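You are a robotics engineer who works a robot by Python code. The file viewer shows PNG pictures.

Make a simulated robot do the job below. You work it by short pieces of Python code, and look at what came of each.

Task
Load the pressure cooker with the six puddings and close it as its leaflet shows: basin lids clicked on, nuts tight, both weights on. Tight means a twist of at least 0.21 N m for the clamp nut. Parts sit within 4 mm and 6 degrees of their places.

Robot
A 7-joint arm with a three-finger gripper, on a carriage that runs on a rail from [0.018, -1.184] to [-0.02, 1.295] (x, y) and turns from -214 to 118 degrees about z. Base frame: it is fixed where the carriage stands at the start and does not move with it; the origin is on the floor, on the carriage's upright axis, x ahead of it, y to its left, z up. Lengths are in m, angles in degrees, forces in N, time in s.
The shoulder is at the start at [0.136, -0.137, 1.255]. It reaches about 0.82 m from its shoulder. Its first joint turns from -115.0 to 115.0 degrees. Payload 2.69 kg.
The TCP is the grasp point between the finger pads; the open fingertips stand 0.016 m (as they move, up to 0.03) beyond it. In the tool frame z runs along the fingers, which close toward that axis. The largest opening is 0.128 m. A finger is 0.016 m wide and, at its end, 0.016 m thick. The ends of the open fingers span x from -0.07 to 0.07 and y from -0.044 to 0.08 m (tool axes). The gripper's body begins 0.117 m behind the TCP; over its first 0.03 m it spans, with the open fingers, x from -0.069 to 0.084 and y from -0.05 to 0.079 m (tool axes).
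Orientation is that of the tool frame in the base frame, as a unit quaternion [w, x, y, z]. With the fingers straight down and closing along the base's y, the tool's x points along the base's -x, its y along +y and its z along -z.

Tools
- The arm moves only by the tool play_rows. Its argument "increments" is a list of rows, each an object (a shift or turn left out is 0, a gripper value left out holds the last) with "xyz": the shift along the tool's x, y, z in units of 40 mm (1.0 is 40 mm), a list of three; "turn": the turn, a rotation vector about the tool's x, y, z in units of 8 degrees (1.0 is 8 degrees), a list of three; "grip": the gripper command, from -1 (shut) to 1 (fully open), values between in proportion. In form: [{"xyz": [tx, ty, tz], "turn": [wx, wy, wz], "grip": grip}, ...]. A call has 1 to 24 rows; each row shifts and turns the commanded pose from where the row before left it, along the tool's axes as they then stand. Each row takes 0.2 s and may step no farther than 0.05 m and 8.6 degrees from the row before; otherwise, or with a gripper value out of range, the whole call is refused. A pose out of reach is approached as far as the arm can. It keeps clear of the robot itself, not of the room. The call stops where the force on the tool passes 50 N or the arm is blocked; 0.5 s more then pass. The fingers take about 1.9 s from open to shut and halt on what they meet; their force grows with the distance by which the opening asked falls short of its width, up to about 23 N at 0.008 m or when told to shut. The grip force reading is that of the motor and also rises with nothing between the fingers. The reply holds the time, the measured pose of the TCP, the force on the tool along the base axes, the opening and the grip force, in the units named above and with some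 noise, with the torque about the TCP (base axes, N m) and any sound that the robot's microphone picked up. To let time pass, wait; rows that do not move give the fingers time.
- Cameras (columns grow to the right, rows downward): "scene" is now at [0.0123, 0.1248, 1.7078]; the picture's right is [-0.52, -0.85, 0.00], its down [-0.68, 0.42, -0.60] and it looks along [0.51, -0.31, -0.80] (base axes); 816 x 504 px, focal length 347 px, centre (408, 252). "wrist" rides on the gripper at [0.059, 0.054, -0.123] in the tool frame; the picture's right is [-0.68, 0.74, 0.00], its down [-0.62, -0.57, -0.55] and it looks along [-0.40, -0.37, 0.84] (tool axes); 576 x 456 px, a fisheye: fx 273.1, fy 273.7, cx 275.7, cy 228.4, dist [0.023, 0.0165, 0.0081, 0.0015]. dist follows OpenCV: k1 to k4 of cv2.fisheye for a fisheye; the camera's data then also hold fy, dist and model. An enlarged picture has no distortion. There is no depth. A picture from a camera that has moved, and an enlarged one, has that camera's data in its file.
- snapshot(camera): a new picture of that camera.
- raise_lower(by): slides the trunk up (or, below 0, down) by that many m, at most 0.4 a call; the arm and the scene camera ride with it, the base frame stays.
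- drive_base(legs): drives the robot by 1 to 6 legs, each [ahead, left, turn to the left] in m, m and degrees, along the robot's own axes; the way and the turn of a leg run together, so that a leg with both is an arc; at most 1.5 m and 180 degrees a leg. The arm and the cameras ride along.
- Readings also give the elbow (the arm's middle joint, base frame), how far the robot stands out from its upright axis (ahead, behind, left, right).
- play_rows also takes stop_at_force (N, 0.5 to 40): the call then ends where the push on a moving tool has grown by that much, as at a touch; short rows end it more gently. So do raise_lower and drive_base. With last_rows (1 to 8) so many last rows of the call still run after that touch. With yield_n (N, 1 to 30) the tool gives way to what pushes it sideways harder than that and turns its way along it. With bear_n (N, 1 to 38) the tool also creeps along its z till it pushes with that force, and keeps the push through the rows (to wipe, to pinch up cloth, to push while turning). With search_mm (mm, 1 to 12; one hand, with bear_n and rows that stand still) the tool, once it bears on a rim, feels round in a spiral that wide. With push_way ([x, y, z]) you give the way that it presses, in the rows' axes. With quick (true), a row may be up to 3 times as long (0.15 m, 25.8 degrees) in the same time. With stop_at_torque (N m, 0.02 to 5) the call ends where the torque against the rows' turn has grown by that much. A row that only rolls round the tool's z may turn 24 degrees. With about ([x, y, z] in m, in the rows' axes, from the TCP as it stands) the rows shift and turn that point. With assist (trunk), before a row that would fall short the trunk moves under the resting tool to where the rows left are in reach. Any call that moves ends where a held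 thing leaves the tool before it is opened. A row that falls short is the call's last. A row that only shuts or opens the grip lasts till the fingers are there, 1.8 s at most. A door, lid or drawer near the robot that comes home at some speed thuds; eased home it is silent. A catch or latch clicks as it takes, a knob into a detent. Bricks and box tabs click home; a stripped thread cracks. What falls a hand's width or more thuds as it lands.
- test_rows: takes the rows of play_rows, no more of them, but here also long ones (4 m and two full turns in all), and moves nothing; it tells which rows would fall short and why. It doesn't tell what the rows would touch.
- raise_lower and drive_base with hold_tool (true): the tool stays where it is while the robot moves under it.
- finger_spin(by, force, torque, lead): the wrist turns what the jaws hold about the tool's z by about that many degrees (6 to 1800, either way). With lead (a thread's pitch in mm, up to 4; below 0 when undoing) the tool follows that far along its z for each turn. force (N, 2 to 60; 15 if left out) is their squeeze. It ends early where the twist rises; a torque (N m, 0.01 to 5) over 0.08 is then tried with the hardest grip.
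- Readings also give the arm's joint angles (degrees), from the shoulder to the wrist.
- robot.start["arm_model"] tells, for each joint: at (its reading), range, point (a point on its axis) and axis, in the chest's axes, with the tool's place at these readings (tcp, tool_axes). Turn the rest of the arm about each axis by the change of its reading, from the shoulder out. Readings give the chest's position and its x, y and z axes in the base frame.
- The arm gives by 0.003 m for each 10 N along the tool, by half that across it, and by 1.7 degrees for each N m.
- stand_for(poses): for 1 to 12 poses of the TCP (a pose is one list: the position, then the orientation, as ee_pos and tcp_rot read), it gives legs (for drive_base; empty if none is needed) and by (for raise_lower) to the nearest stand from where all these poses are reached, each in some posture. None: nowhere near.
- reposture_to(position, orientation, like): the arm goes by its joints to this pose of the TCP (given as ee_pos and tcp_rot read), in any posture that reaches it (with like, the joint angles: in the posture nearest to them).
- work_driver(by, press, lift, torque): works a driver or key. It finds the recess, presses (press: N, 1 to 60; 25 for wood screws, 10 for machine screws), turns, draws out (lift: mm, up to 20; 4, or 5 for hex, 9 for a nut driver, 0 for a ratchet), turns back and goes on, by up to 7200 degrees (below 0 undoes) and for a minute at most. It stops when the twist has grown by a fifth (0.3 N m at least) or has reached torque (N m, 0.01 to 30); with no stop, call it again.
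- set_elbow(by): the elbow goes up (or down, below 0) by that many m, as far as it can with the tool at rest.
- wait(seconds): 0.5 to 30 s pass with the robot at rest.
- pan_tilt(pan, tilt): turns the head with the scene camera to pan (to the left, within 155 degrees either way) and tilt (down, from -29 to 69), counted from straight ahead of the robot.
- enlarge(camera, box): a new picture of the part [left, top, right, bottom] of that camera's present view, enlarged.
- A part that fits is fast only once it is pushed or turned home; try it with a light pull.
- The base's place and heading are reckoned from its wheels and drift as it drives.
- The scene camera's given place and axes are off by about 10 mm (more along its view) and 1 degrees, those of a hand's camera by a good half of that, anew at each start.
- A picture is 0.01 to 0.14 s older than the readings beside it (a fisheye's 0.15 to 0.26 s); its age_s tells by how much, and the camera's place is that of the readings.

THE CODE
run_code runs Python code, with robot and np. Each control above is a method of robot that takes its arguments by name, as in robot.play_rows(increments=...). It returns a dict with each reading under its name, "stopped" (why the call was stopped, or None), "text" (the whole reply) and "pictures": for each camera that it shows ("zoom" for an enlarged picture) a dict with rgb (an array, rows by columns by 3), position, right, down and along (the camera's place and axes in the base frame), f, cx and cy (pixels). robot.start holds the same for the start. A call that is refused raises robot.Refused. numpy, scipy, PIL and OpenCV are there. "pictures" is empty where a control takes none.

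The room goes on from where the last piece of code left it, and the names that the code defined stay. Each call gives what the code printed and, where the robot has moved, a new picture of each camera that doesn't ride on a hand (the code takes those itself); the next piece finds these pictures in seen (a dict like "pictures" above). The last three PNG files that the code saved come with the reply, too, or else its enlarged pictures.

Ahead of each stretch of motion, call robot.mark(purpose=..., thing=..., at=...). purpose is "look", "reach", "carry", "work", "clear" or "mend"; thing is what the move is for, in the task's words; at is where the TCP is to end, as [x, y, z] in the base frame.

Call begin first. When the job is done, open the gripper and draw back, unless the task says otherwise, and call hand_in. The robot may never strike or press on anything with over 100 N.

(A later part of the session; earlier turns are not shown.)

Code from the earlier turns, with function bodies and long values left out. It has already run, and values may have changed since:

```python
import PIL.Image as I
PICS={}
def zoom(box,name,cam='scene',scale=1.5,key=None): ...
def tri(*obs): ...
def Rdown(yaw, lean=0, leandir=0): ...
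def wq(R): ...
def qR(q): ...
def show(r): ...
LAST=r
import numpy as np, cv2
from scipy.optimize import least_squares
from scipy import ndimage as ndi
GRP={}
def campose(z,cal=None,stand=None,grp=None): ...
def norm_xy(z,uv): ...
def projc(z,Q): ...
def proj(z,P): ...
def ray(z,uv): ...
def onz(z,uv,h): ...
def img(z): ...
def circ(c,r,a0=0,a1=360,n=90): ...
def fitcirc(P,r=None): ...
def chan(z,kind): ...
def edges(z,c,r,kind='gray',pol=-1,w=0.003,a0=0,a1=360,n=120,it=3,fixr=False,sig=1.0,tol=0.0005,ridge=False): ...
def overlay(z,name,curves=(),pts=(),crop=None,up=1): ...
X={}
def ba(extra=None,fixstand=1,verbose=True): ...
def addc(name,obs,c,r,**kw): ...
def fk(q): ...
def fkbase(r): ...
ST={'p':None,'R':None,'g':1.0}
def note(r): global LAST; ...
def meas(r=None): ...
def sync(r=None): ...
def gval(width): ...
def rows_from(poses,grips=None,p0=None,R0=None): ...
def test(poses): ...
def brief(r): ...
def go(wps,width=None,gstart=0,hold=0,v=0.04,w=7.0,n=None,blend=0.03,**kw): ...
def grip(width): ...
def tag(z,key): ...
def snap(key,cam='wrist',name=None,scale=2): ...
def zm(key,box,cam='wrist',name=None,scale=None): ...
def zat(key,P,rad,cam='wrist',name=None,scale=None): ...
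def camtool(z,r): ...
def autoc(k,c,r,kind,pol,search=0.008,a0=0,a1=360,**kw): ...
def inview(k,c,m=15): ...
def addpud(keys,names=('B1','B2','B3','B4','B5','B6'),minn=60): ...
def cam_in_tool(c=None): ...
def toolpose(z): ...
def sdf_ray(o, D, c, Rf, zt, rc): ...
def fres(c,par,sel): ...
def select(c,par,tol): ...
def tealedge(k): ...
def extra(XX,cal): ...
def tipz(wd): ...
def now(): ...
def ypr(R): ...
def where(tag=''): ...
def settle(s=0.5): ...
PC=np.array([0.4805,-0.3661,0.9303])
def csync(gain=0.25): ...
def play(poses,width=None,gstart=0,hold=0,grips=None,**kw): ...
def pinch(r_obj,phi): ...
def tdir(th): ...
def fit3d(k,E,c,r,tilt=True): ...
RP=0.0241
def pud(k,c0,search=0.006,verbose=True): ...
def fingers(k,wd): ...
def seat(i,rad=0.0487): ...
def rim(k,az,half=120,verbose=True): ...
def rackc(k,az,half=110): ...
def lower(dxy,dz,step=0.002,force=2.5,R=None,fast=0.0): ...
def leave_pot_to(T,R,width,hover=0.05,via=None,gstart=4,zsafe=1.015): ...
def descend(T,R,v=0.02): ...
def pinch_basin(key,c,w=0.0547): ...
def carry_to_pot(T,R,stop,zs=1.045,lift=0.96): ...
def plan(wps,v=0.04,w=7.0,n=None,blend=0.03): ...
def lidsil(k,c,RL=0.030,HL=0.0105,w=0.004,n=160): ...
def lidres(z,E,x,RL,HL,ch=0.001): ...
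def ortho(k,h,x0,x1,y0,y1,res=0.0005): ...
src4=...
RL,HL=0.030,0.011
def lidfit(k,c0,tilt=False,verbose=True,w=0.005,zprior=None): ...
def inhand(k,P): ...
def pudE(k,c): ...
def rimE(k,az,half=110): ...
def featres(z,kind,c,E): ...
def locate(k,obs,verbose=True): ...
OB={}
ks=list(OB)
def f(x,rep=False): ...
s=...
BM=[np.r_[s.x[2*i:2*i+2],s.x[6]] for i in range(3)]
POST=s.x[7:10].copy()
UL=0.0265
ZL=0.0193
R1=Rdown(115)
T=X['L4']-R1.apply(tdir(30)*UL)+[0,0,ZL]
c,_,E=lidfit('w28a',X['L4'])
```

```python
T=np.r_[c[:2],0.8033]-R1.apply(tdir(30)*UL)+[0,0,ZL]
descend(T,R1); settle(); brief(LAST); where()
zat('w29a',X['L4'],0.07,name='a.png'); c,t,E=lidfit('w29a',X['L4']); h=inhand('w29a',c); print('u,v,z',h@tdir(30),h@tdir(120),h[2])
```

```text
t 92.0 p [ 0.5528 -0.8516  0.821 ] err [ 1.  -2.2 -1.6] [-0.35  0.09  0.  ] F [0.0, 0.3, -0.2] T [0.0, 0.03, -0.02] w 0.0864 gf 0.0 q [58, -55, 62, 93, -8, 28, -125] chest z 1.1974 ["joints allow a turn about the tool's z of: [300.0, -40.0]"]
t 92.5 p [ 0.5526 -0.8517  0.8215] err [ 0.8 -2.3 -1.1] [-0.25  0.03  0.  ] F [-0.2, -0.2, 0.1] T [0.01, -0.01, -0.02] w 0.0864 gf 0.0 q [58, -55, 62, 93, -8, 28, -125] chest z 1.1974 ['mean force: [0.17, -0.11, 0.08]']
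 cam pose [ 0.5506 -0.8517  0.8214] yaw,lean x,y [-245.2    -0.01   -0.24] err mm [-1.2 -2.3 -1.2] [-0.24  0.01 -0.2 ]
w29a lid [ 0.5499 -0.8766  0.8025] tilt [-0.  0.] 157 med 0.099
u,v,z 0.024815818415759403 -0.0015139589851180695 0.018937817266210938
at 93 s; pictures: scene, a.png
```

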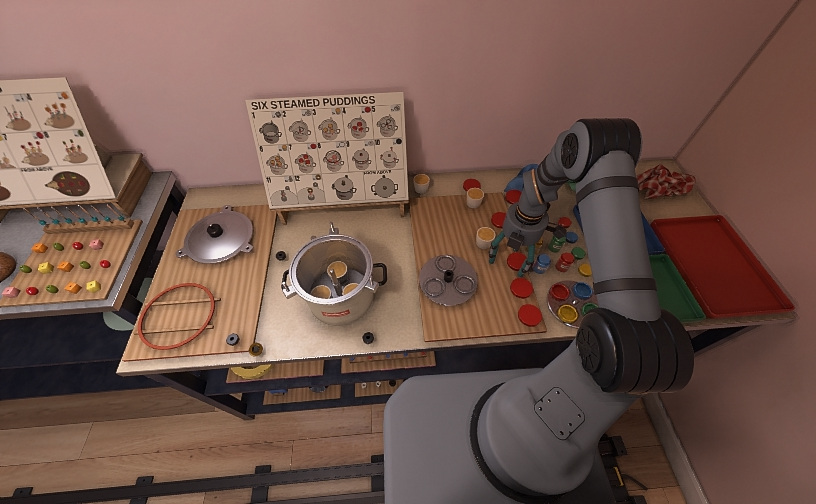

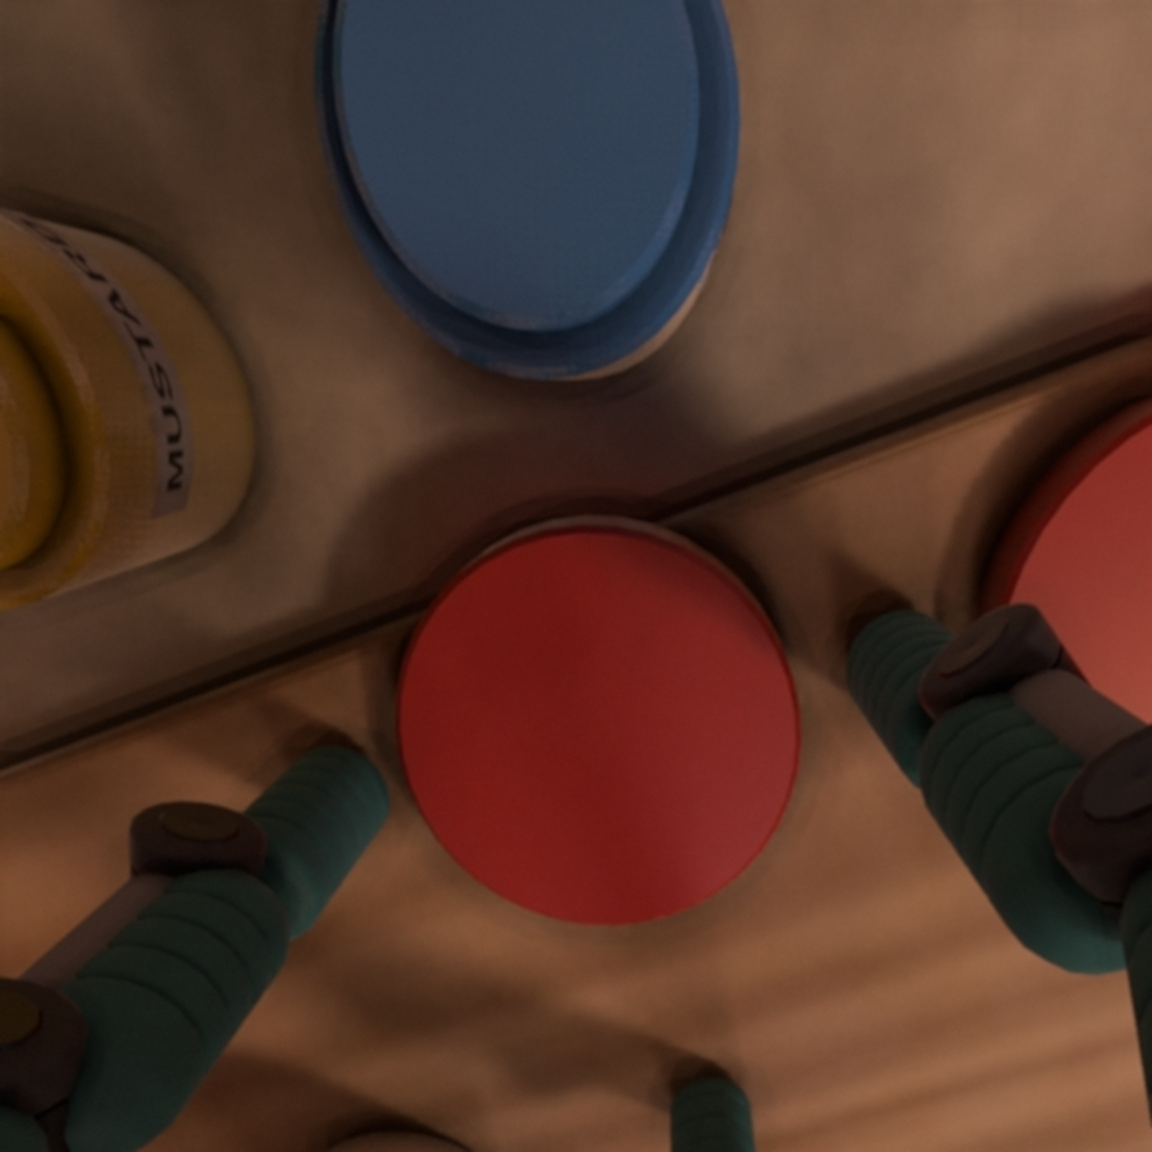

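```python
_lidres=lidres
def lidres(z,E,x,RL,HL,ch=0.001):
    a=_lidres(z,E,x,RL,HL,ch); b=_lidres(z,E,x,RL,ch*1.001,ch)
    return np.where(np.abs(a)<np.abs(b),a,b)
c,t,E=lidfit('w29a',X['L4']); h=inhand('w29a',c); print('u,v,z',h@tdir(30),h@tdir(120),h[2])
def shift_close(h,th,u,width,zt=None):
    d=h-tdir(th)*u; d[2]=0 if zt is None else h[2]-zt
    P=ST['p']+ST['R'].apply(d); print('shift',(d*1000).round(1))
    if np.linalg.norm(d)<0.0009: return grip(width)
    ST['g']=gval(width)
    return play([(P,ST['R'])]*5,grips=[None,gval(width),None,None,None])
csync()
shift_close(h,30,UL,0.063); settle(); brief(LAST)
zat('w30a',X['L4'],0.06,name='a.png'); c,t,E=lidfit('w30a',X['L4']); H=inhand('w30a',c); print('u,v,z',H@tdir(30),H@tdir(120),H[2]); lidfit('w30a',c,tilt=True)
overlay('w30a','a.png',pts=[E]);
```

```text
w29a lid [ 0.5497 -0.8771  0.8032] tilt [ 0. -0.] 158 med 0.053
u,v,z 0.025269663056453485 -0.001370090370153626 0.018251051777562394
shift [-0.4 -1.8  0. ]
t 94.0 p [ 0.5528 -0.8515  0.821 ] err [ 0.7 -0.9 -0.4] [-0.19  0.02  0.06] F [-1.2, 0.1, 0.5] T [-0.01, 0.0, 0.01] w 0.0707 gf 17.8 q [58, -55, 62, 93, -8, 28, -125] chest z 1.1974 ['mean force: [-0.11, -0.46, -0.04]', "joints allow a turn about the tool's z of: [300.0, -40.0]"]
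t 94.5 p [ 0.5528 -0.8515  0.821 ] err [ 0.7 -0.9 -0.4] [-0.19  0.02  0.06] F [-0.2, 0.2, -0.9] T [-0.01, -0.01, -0.03] w 0.0707 gf 17.1 q [58, -55, 62, 93, -8, 28, -125] chest z 1.1974 ['mean force: [0.43, 0.01, 0.17]']
w30a lid [ 0.5485 -0.8776  0.8031] tilt [0. 0.] 139 med 0.072
u,v,z 0.025942041274397632 0.00029748508886488106 0.01823605672832393
w30a lid [ 0.5484 -0.8777  0.8038] tilt [0.5 1.2] 135 med 0.05
at 95 s; pictures: scene, a.png
```

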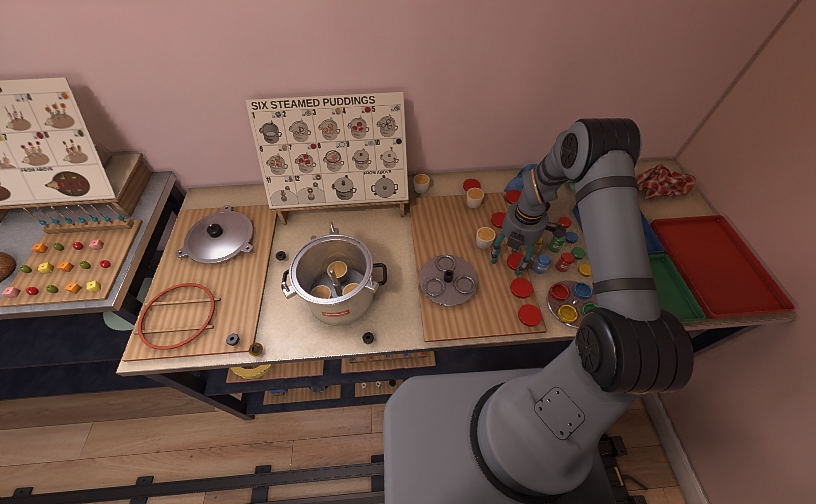

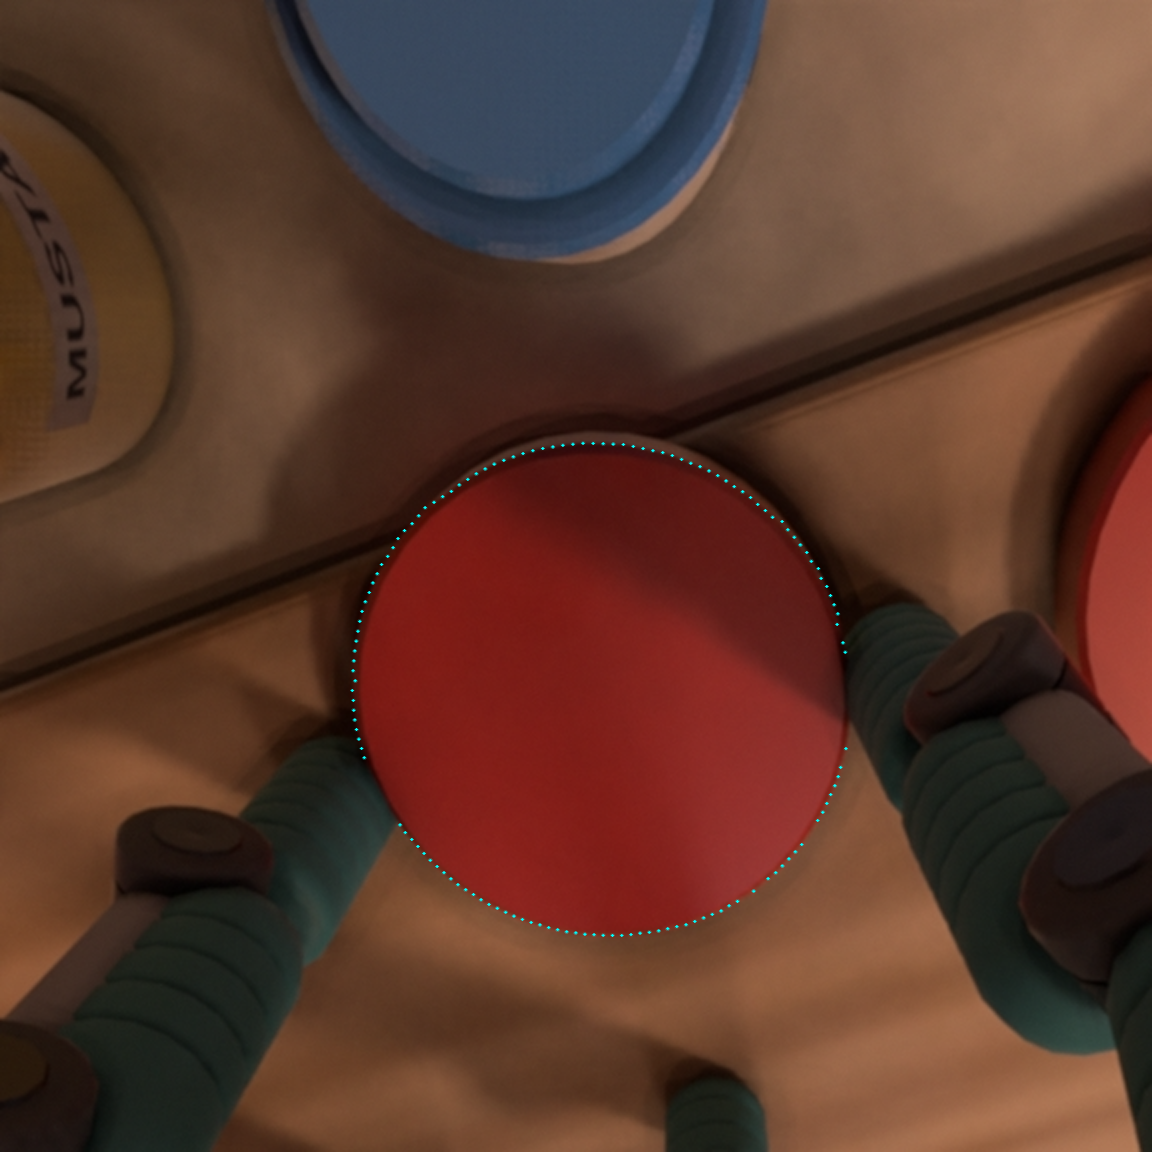

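```python
R2=Rdown(91)
T=BM[2]+[0,0,0.003]-R2.apply(H)
robot.mark(purpose='carry',thing='basin lid',at=T.tolist())
p,R=carry_to_pot(T,R2,0.897,zs=1.02,lift=0.93)
zm('w31a',[110,10,430,300],name='a.png')
def look_pot(k,feat,az):
    obs=[]
    for kind,c in feat:
        if kind=='pud':
            try: E=pudE(k,c)
            except Exception: E=None
        elif kind=='rim': E=rimE(k,az)
        elif kind=='lid':
            try: E=lidfit(k,c,verbose=False,w=0.004,zprior=c[2])[2]
            except Exception: E=None
            if E is not None and len(E)<30: E=None
        if E is not None: obs.append((kind,c,E))
    locate(k,obs); return obs
def lid_over(k,H,target,feat,az):
    GRP.pop(PICS[k]['grp'],None)
    obs=look_pot(k,feat,az)
    p,Rc=campose(k); o,Rt=cam_in_tool(); c0=p+Rc@(Rt.T@(H-o))
    c,t,E=lidfit(k,c0,w=0.003); h=inhand(k,c); lidfit(k,c0,tilt=True,w=0.003)
    print('in hand',h,'was',H,'| to target (fit)',((target-c)*1000).round(2),'(by H)',((target-c0)*1000).round(2))
    overlay(k,'a.png',pts=[E]+[o[2] for o in obs])
    return c,c0
c,c0=lid_over('w31a',H,BM[2],[('pud',BM[0]),('pud',BM[1]),('rim',PC)],226)
```

```text
23 every row is in reach
t 99.5 p [ 0.4702 -0.384   0.8987] err [2.1 0.7 1.7] [0.16 0.16 0.13] F [-0.1, -0.4, -0.4] T [-0.02, -0.01, 0.0] w 0.0707 gf 17.2 q [16, -71, 54, 85, -12, 47, -49] chest z 1.1954 ["joints allow a turn about the tool's z of: [220.0, -120.0]"]
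 cam pose [ 0.4686 -0.3836  0.8993] yaw,lean x,y [-268.87   -0.07    0.07] err mm [0.5 1.1 2.3] [0.07 0.07 0.13]
w31a pose fix [0.01 0.14 0.16] [ 0.4 -0.8 -0.1] res [('pud', 120, 0.07), ('pud', 87, 0.06), ('rim', 109, 0.3)]
w31a lid [ 0.4556 -0.4066  0.8812] tilt [-0. -0.] 108 med 0.065
w31a lid [ 0.4559 -0.4068  0.8801] tilt [-0.9 -1.7] 108 med 0.051
in hand [0.0221 0.0134 0.0179] was [0.0223 0.0132 0.0182] | to target (fit) [ -0.32  -0.6  -35.47] (by H) [ -0.45  -0.4  -35.1 ]
at 100 s; pictures: scene, a.png
```

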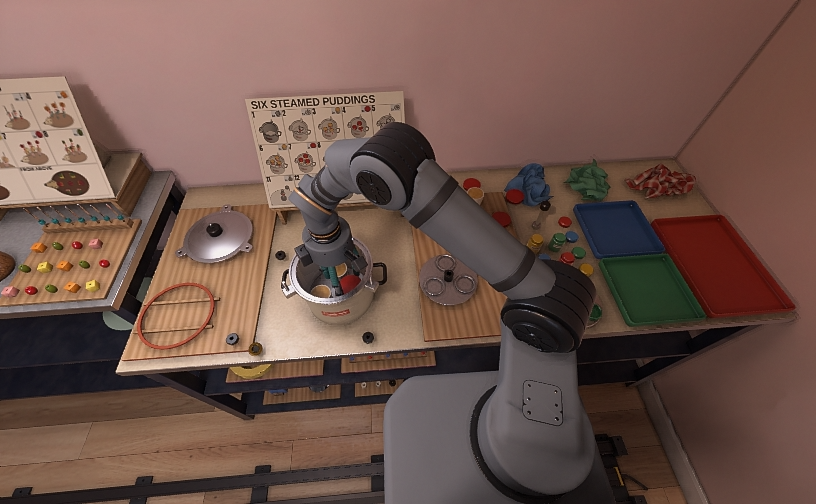

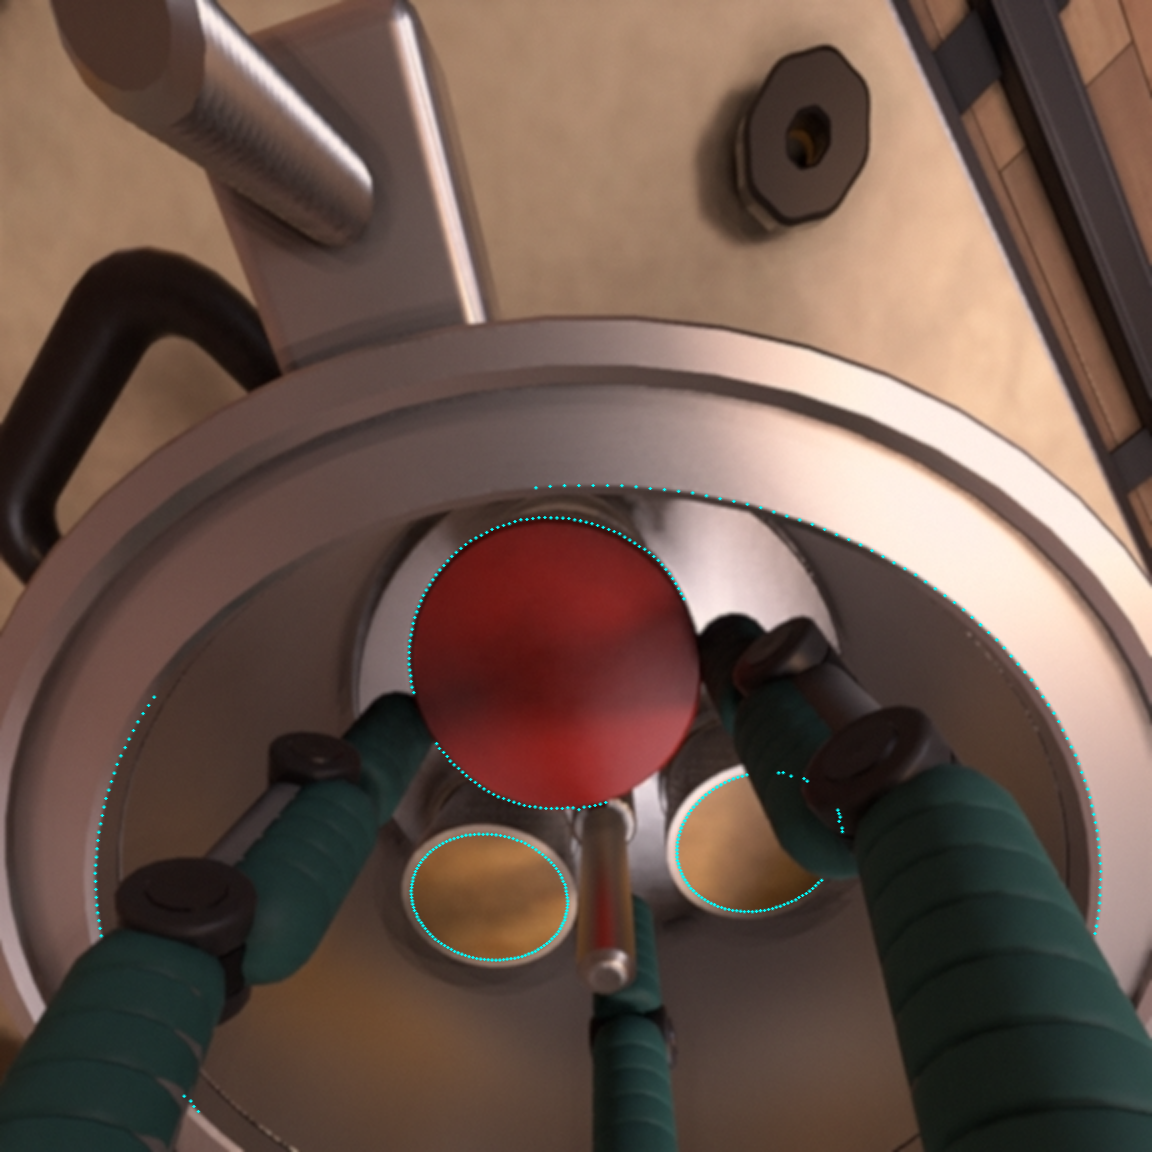

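```python
csync(); p0=ST['p'].copy()
r=go([(p0+[-0.0004,-0.0005,-0.0218],R2)],v=0.008); settle(); where()
zm('w32a',[170,120,400,300])
c,c0=lid_over('w32a',H,BM[2],[('pud',BM[0]),('pud',BM[1])],226)
```

```text
t 101.4 p [ 0.4687 -0.3844  0.8756] err [ 0.5 -0.3 -1.9] [-0.    0.16  0.13] F [-0.5, 1.1, -0.6] T [0.0, -0.02, 0.0] w 0.0707 gf 17.3 q [16, -71, 58, 85, -11, 44, -48] chest z 1.1954 ["joints allow a turn about the tool's z of: [220.0, -120.0]"]
 cam pose [ 0.469  -0.384   0.8764] yaw,lean x,y [-268.81   -0.08   -0.01] err mm [ 0.8  0.1 -1.1] [-0.01  0.08  0.19]
w32a pose fix [-0.02  0.03  0.  ] [-1.2  0.4 -0.5] res [('pud', 120, 0.08), ('pud', 96, 0.07)]
w32a lid [ 0.455  -0.4061  0.8575] tilt [ 0. -0.] 97 med 0.044
w32a lid [ 0.455  -0.4062  0.8576] tilt [ 0.2 -0.1] 97 med 0.045
in hand [0.0222 0.0132 0.0183] was [0.0223 0.0132 0.0182] | to target (fit) [  0.23  -1.1  -11.79] (by H) [  0.29  -0.96 -11.9 ]
at 102 s; pictures: scene, a.png
```

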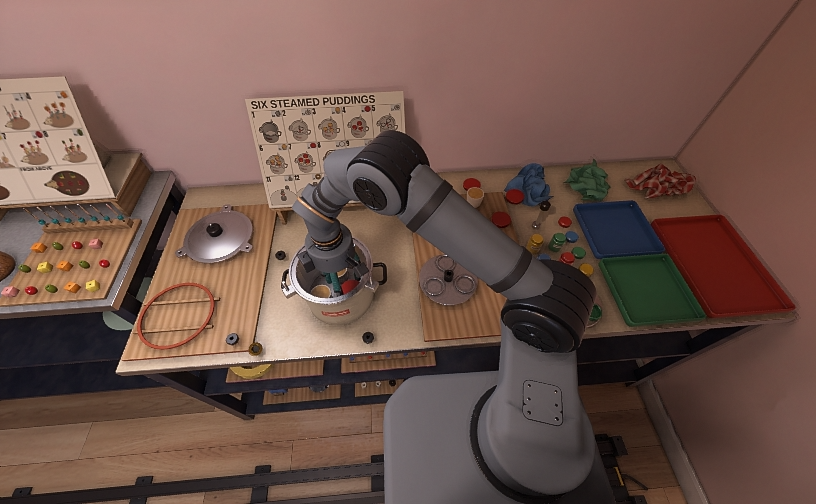

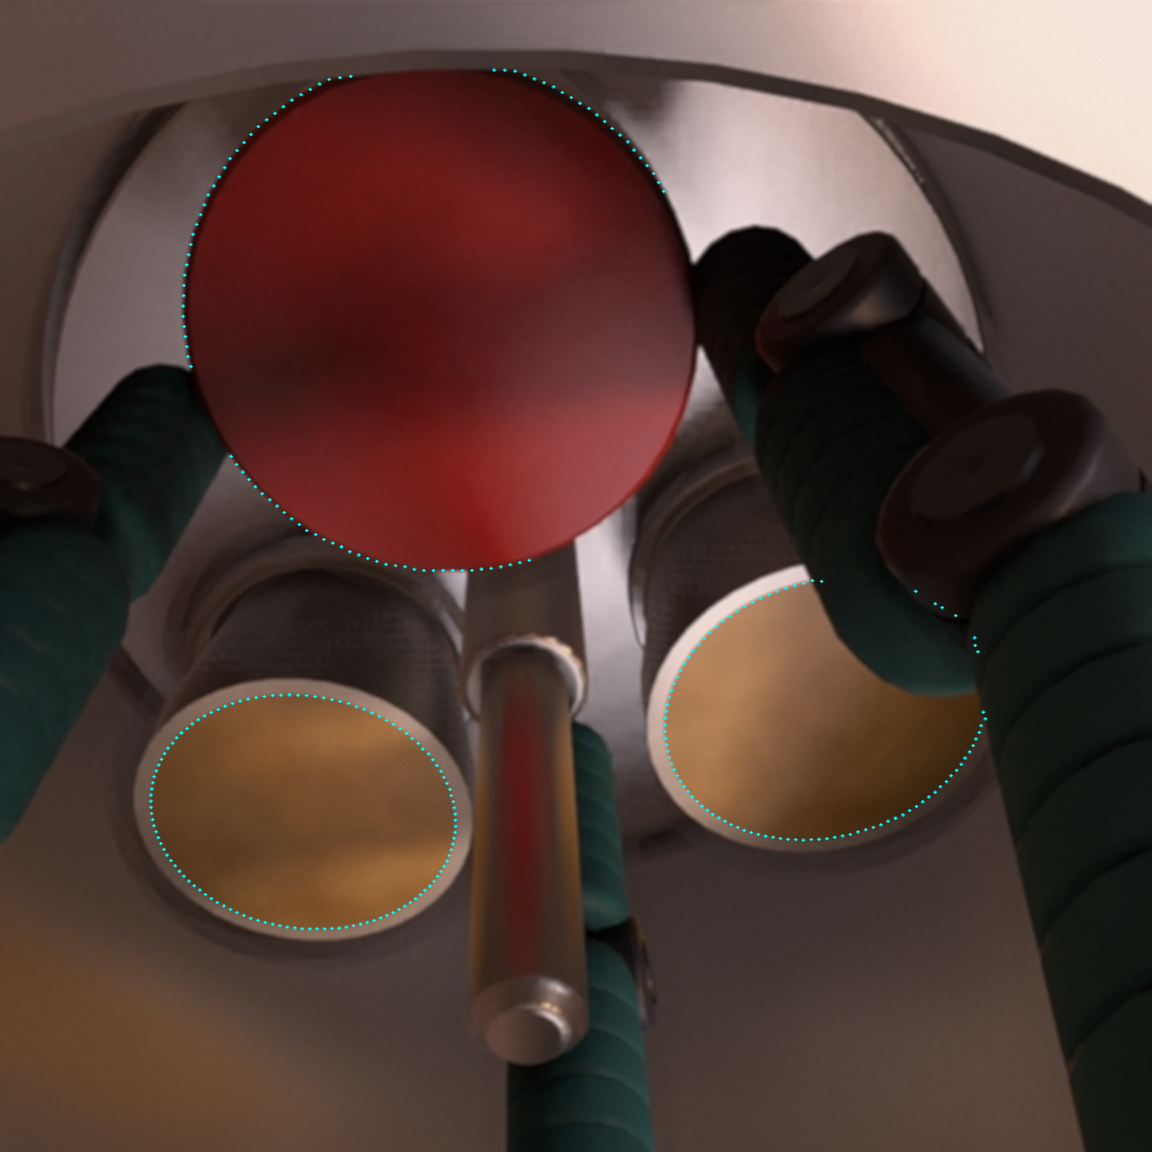

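```python
csync(); p0=ST['p'].copy()
r=go([(p0+[0.00025,-0.001,0],R2)]); settle()
zm('w33a',[170,120,400,300])
c,c0=lid_over('w33a',H,BM[2],[('pud',BM[0]),('pud',BM[1])],226)
d=(BM[2]-0.5*(c+c0))[:2]
if np.linalg.norm(d)<0.0007:
    r=lower(d*0.5,0.012,step=0.001,force=4); settle(); brief(LAST)
    zm('w34a',[170,120,400,300])
    c,c0=lid_over('w34a',H,BM[2],[('pud',BM[0]),('pud',BM[1])],226)
```

```text
t 102.5 p [ 0.4683 -0.3852  0.8765] err [-0.9 -0.2  0.1] [-0.    0.16  0.13] F [0.7, 0.3, -0.2] T [0.02, -0.01, -0.03] w 0.0707 gf 17.2 q [16, -71, 57, 85, -11, 44, -48] chest z 1.1954 ["joints allow a turn about the tool's z of: [220.0, -120.0]"]
w33a pose fix [-0.04  0.01  0.05] [ 0.  -0.2  0.6] res [('pud', 120, 0.07), ('pud', 91, 0.08)]
w33a lid [ 0.455  -0.4071  0.8574] tilt [ 0. -0.] 87 med 0.039
w33a lid [ 0.455  -0.4071  0.8573] tilt [ 0.1 -0.2] 88 med 0.039
in hand [0.0222 0.0132 0.0184] was [0.0223 0.0132 0.0182] | to target (fit) [  0.25  -0.17 -11.62] (by H) [  0.32  -0.03 -11.75]
t 105.9 p [ 0.4684 -0.3851  0.8671] err [-1.  -0.   2.7] [-0.    0.16  0.3 ] F [0.4, 0.3, -1.0] T [0.01, -0.03, 0.02] w 0.0707 gf 17.0 q [16, -71, 59, 85, -11, 42, -47] chest z 1.1953 ["joints allow a turn about the tool's z of: [220.0, -120.0]", 'heard: snap', "stopped in row 12: the force on the tool changed by as much as was asked; the commanded pose now lies on the row's line, as far along as the tool got"]
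STOPPED stopped in row 12: the force on the tool changed by as much as was asked; the commanded pose now lies on the row's line, as far along as the tool got
t 106.4 p [ 0.4684 -0.3851  0.8671] err [ 0.9 -1.7  0.2] [-0.04  0.11  0.23] F [-0.3, -0.9, -0.3] T [-0.02, -0.03, 0.03] w 0.0707 gf 17.7 q [16, -71, 59, 85, -11, 42, -47] chest z 1.1954 ['mean force: [0.47, -0.87, -1.18]']
w34a pose fix [-0.07 -0.01  0.08] [ 0.6 -1.  -0. ] res [('pud', 120, 0.07), ('pud', 87, 0.07)]
w34a lid [ 0.4553 -0.4069  0.8485] tilt [ 0. -0.] 76 med 0.055
w34a lid [ 0.4554 -0.407   0.8479] tilt [-0.7 -1. ] 77 med 0.04
in hand [0.0222 0.0132 0.0183] was [0.0223 0.0132 0.0182] | to target (fit) [-0.07 -0.36 -2.72] (by H) [-0.   -0.22 -2.81]
at 106 s; pictures: scene, a.png
```

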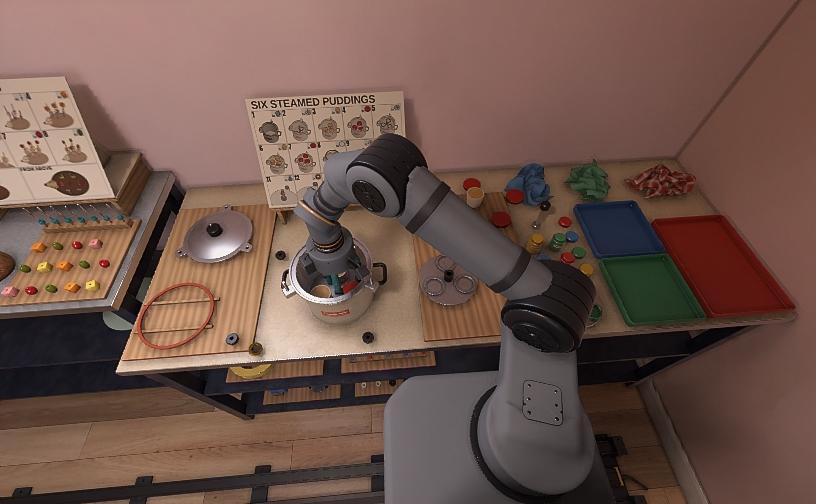

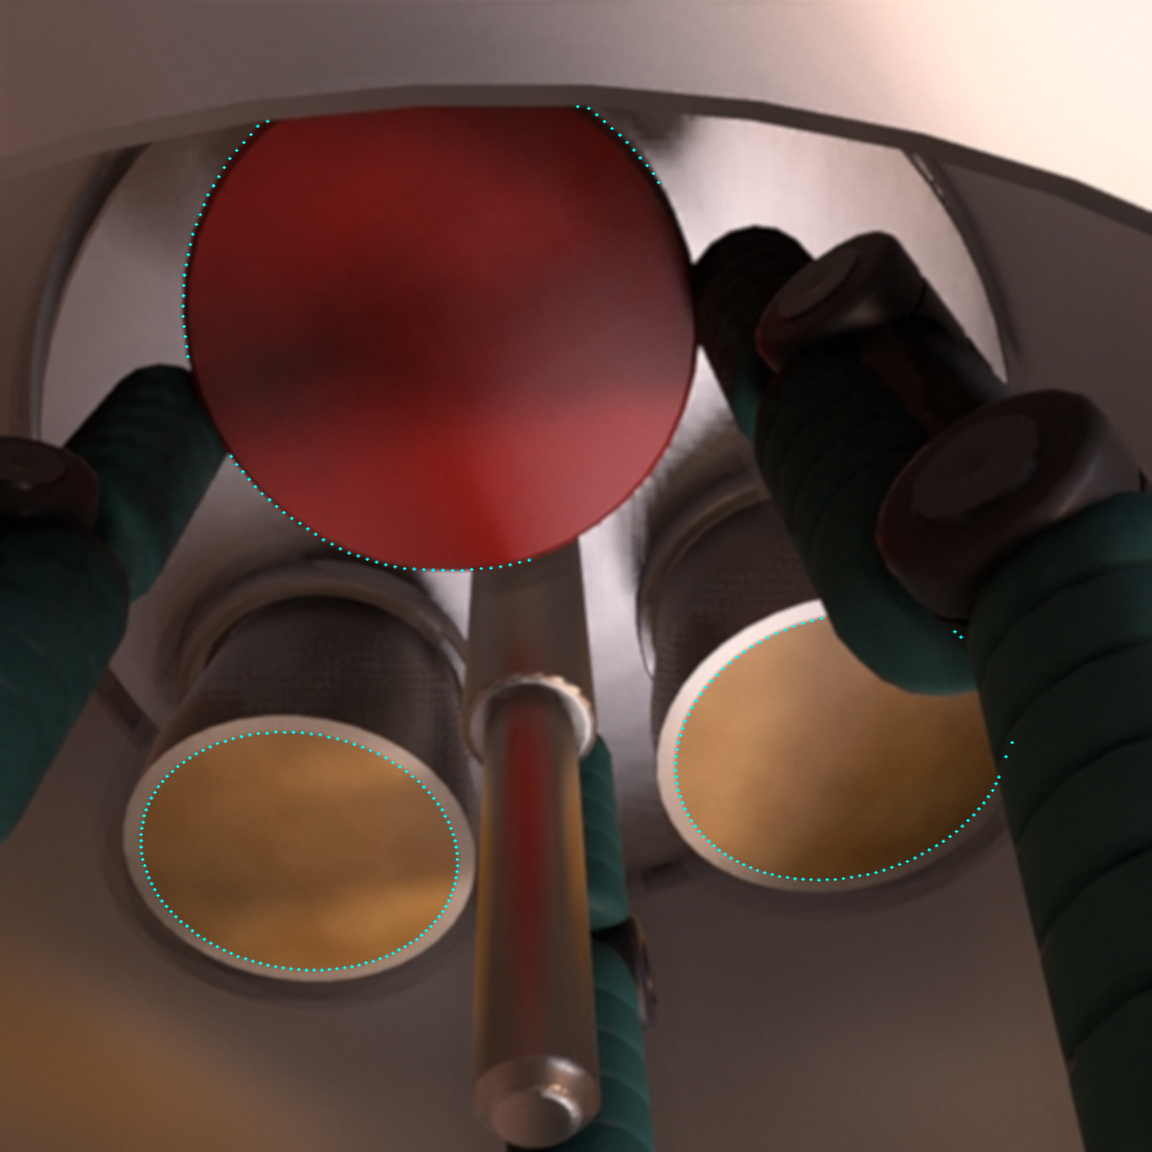

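```python
robot.mark(purpose='work',thing='basin lid',at=(ST['p']-[0,0,0.003]).tolist())
p0=ST['p'].copy()
r=play([(p0-[0,0,0.0015],R2),(p0-[0,0,0.003],R2)],hold=2)
robot.mark(purpose='clear',thing='basin lid',at=[p0[0],p0[1],1.015])
r=play([(p0-[0,0,0.0005],R2)]*5,grips=[None,gval(0.082),None,None,None]); settle()
zm('w35a',[170,120,400,300]); look_pot('w35a',[('pud',BM[0]),('pud',BM[1])],226)
c,t,E=lidfit('w35a',BM[2]+[0,0,0.0025],w=0.003); print((c-BM[2])*1000); overlay('w35a','b.png',pts=[E])
LM=[None,None,np.r_[c[:2],0.8483]]
R1=Rdown(91); T=X['L6']-R1.apply(tdir(-90)*UL)+[0,0,0.019]
robot.mark(purpose='reach',thing='basin lid',at=T.tolist())
leave_pot_to(T,R1,0.086,hover=0.05)
settle(); where()
zat('w36a',X['L6'],0.07,name='a.png'); c,_,E=lidfit('w36a',X['L6'])
```

```text
t 107.2 p [ 0.4684 -0.3849  0.8669] err [ 0.9 -1.5  3. ] [-0.16  0.16  0.3 ] F [0.3, -1.1, 4.7] T [-0.17, 0.02, -0.01] w 0.0707 gf 17.9 q [16, -71, 59, 85, -11, 43, -47] chest z 1.1954 ['mean force: [0.5, -0.58, 4.33]', "joints allow a turn about the tool's z of: [220.0, -120.0]"]
t 108.5 p [ 0.4689 -0.385   0.8675] err [ 1.4 -1.6  1.1] [-0.16 -0.   -0.19] F [-0.5, 0.0, -0.1] T [-0.02, -0.02, -0.02] w 0.0827 gf 0.1 q [16, -71, 59, 85, -11, 43, -47] chest z 1.1954 ['mean force: [-0.45, -0.12, -0.03]', "joints allow a turn about the tool's z of: [220.0, -120.0]"]
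w35a pose fix [-0.02  0.01  0.01] [ 0.3  1.6 -0.3] res [('pud', 120, 0.07), ('pud', 114, 0.08)]
w35a lid [ 0.4554 -0.4068  0.8483] tilt [-0.  0.] 86 med 0.036
[0.1887 0.4659 2.5537]
19 every row is in reach
t 113.2 p [ 0.3556 -0.8692  0.8701] err [ 1.4 -0.9 -1.7] [ 0.24  0.08 -0.35] F [0.4, 0.0, 0.1] T [0.05, 0.0, -0.02] w 0.0865 gf 0.0 q [85, -81, 43, 133, 2, 4, -98] chest z 1.1957 ["joints allow a turn about the tool's z of: [360.0, -240.0]"]
 cam pose [ 0.3547 -0.8667  0.8707] yaw,lean x,y [-269.28    0.14    0.19] err mm [ 0.4  1.5 -1.1] [ 0.19 -0.14 -0.28]
w36a lid [ 0.3801 -0.8674  0.8042] tilt [ 0. -0.] 154 med 0.064
at 114 s; pictures: scene, b.png, a.png
```

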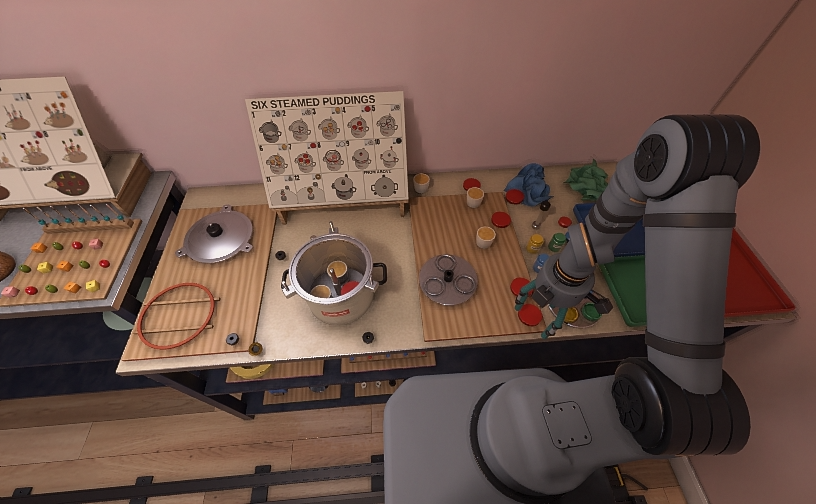

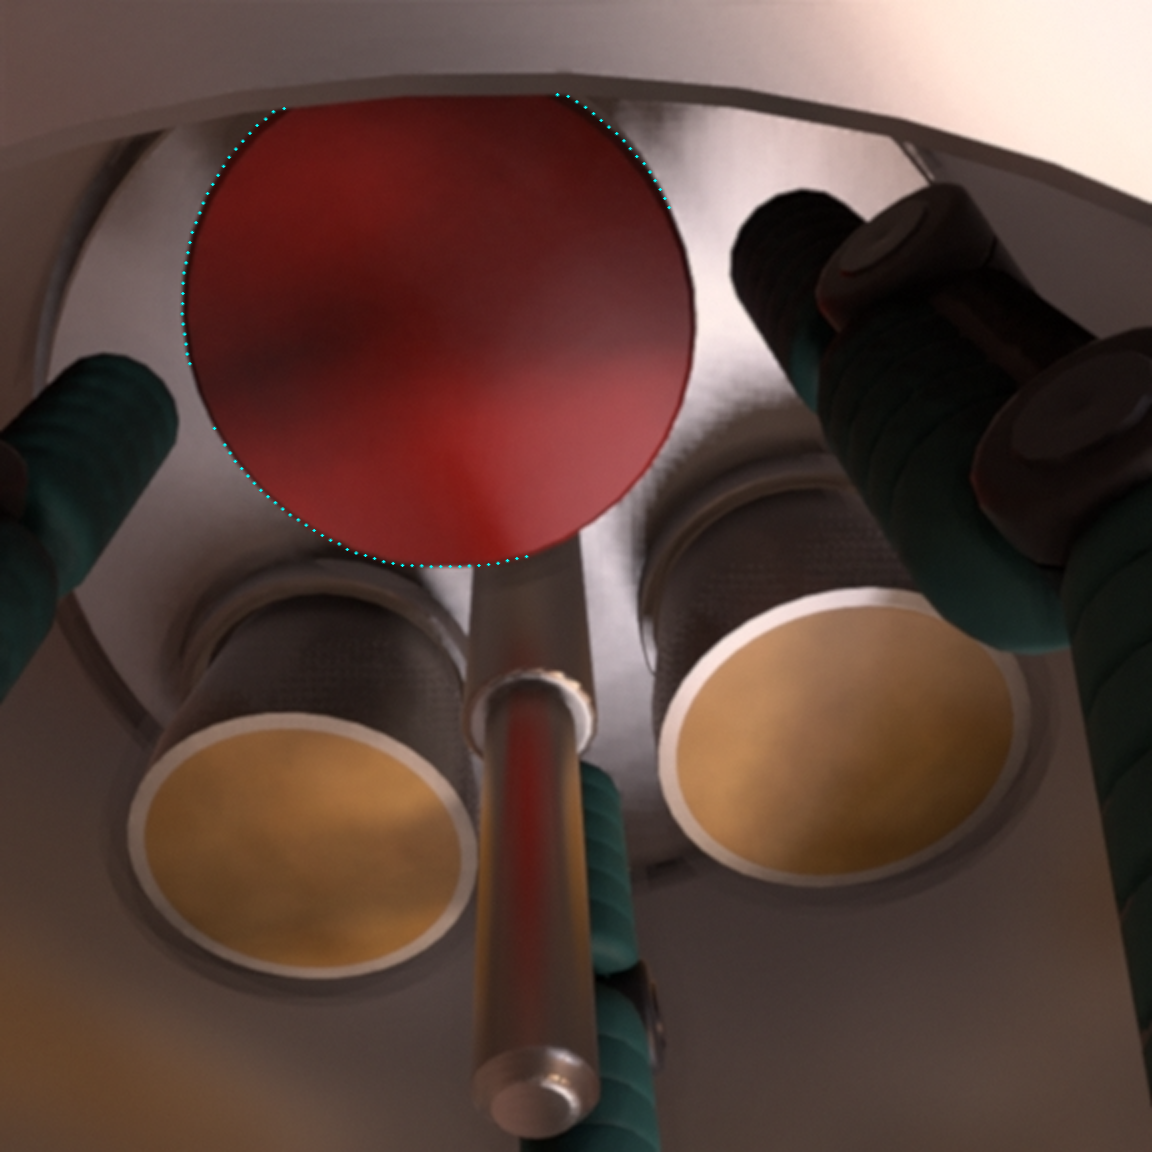

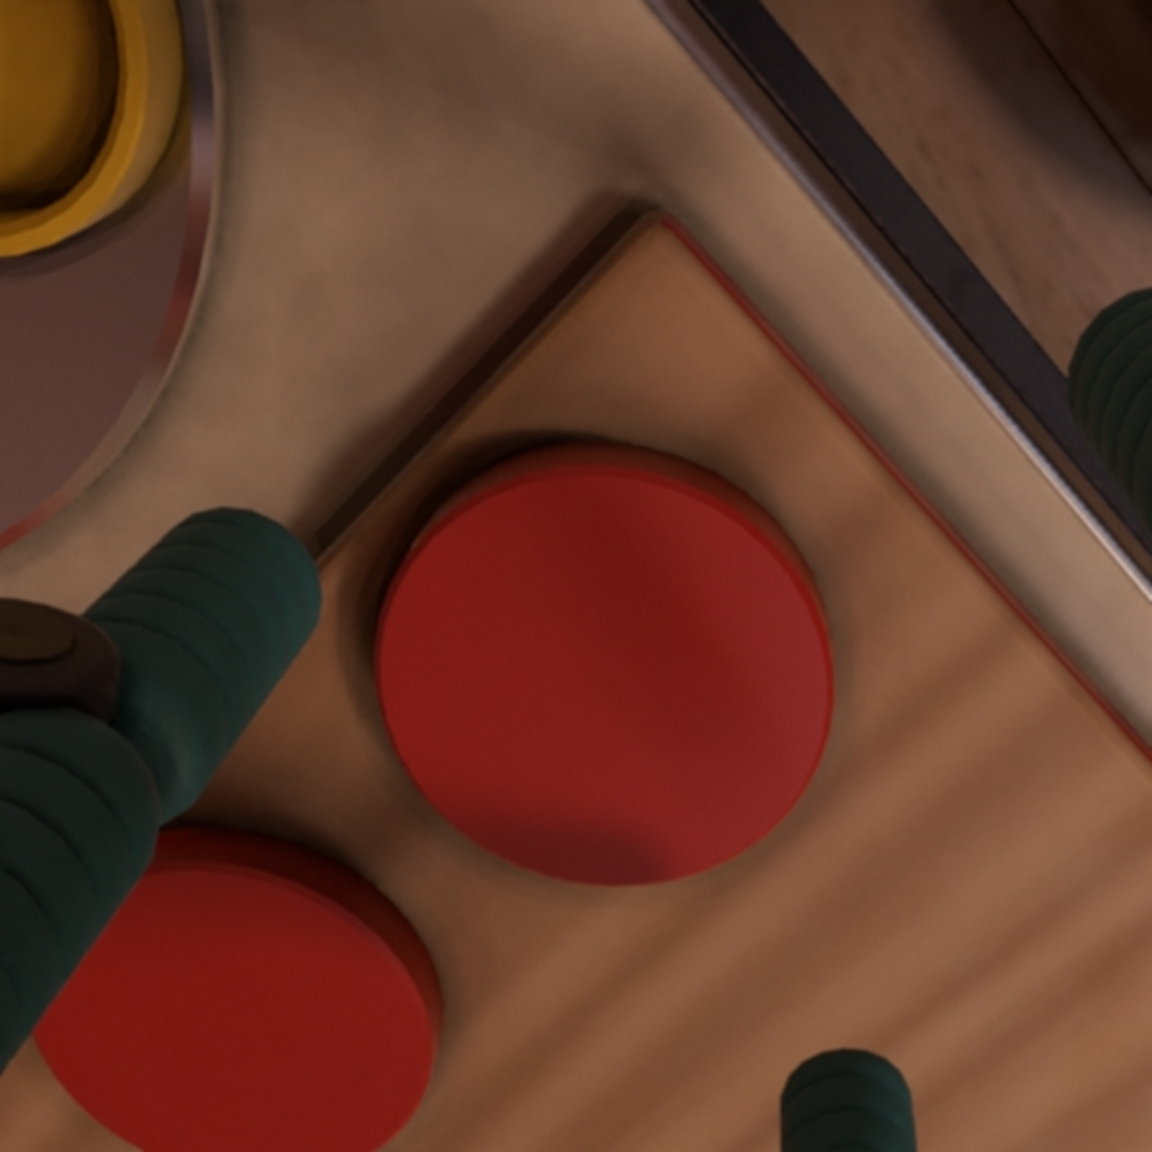

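```python
import inspect
s_=r'''
def lidsil(k,c,RL=0.030,HL=0.0105,w=0.004,n=160):
    z=PICS[k] if isinstance(k,str) else k
    a=ndi.gaussian_filter(img(z).astype(float),(0.8,0.8,0)); red=(a[...,0]-a[...,1])/(a[...,0]+a[...,1]+8)
    teal=ndi.binary_dilation((a[...,1]>a[...,0]*1.05+1),iterations=6)
    U=np.vstack([proj(z,circ(c,RL,n=180)),proj(z,circ(np.array(c)-[0,0,HL],RL,n=180))]); hull=cv2.convexHull(U.astype(np.float32))[:,0].astype(float)
    m=hull.mean(0); ang=np.arctan2(*(hull-m).T[::-1]); rad=np.linalg.norm(hull-m,axis=1); A=np.linspace(-np.pi,np.pi,n,endpoint=False); R0=np.interp(A,ang,rad,period=2*np.pi)
    f=np.linspace(1-w/RL,1+w/RL,121); S=m+np.stack([np.cos(A),np.sin(A)],1)[:,None]*(R0[:,None]*f)[...,None]
    ok=(S[...,0].min(1)>1)&(S[...,0].max(1)<a.shape[1]-2)&(S[...,1].min(1)>1)&(S[...,1].max(1)<a.shape[0]-2); S=S[ok]
    V=ndi.map_coordinates(red,[S[...,1],S[...,0]],order=1); out=[]
    for s,v in zip(S,V):
        if v[:6].mean()<0.24 or v[:6].mean()-v[-6:].mean()<0.14: continue
        g=-np.gradient(ndi.gaussian_filter1d(v,2)); j=g.argmax()
        if j<3 or j>117 or teal[int(s[j,1]),int(s[j,0])]: continue
        t=(s[-1]-s[0]); t/=np.linalg.norm(t); o=np.linspace(-5,5,41); Q=s[j]+o[:,None]*t
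        C=np.stack([ndi.map_coordinates(a[...,i],Q.T[::-1],order=1,mode='nearest') for i in range(3)],1); d=C[:3].mean(0)-C[-3:].mean(0)
        if np.linalg.norm(d)<12: continue
        fr=(((C-C[-3:].mean(0))@d)/(d@d)).clip(0,1).mean(); out.append(s[j]+t*(fr-0.5)*10)
    return np.array(out)
'''
exec(s_)
c2,t,E=lidfit('w35a',BM[2]+[0,0,0.0025],w=0.003); print((c2-BM[2])*1000); LM[2]=c2.copy()
def pick_lid(key,c,R,th,u=UL,zin=0.0185):
    T=np.r_[c[:2],0.5*(c[2]+0.8032)]-R.apply(tdir(th)*u)+[0,0,zin+0.0005]
    descend(T,R); settle()
    zat(key+'a',c,0.07); c,t,E=lidfit(key+'a',c); h=inhand(key+'a',c); print('u,v,z',h@tdir(th),h@tdir(th+90),h[2])
    csync(); shift_close(h,th,u,0.063); settle(); print('w',LAST['grip_width'],'gf',LAST['gripper_force'],LAST['ft_force'])
    zat(key+'b',c,0.06); c,t,E=lidfit(key+'b',c); H=inhand(key+'b',c); print('u,v,z',H@tdir(th),H@tdir(th+90),H[2],'third',H@tdir(th)+LAST['grip_width']/2+0.008); lidfit(key+'b',c,tilt=True)
    overlay(key+'b','b.png',pts=[E]); assert LAST['gripper_force']>8
    return H
H=pick_lid('w37',c,R1,-90)
```

```text
w35a lid [ 0.4555 -0.4068  0.8482] tilt [-0. -0.] 136 med 0.051
[0.2412 0.4898 2.4808]
t 115.0 p [ 0.3542 -0.8683  0.8226] err [ 0.6 -0.4 -0.1] [-0.    0.16  0.13] F [0.5, -0.8, -0.5] T [0.01, -0.03, 0.0] w 0.0865 gf 0.0 q [88, -84, 54, 128, 1, -2, -95] chest z 1.1957 ["joints allow a turn about the tool's z of: [360.0, -240.0]"]
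w37a lid [ 0.38   -0.8668  0.8047] tilt [-0.  0.] 147 med 0.057
u,v,z 0.026829392337207394 0.0008162352337854478 0.019943691504876904
shift [ 0.8 -0.3  0. ]
t 120.6 p [ 0.3542 -0.8683  0.8227] err [ 1.  -1.8 -2. ] [-0.01  0.14  0.1 ] F [-0.6, -0.7, 0.4] T [0.02, -0.04, 0.0] w 0.0686 gf 13.7 q [88, -84, 54, 128, 1, -2, -95] chest z 1.1957 ['mean force: [0.14, 0.05, 0.12]', "joints allow a turn about the tool's z of: [360.0, -240.0]"]
w 0.0686 gf 13.8 [0.3, 0.1, -0.1]
w37b lid [ 0.3799 -0.8661  0.8047] tilt [-0.  0.] 122 med 0.048
u,v,z 0.026626296537562405 0.00015847868675947924 0.019981756699794823 third 0.06892629653756241
w37b lid [ 0.3799 -0.8661  0.8048] tilt [-0.   0.3] 123 med 0.041
at 121 s; pictures: scene, b.png
```

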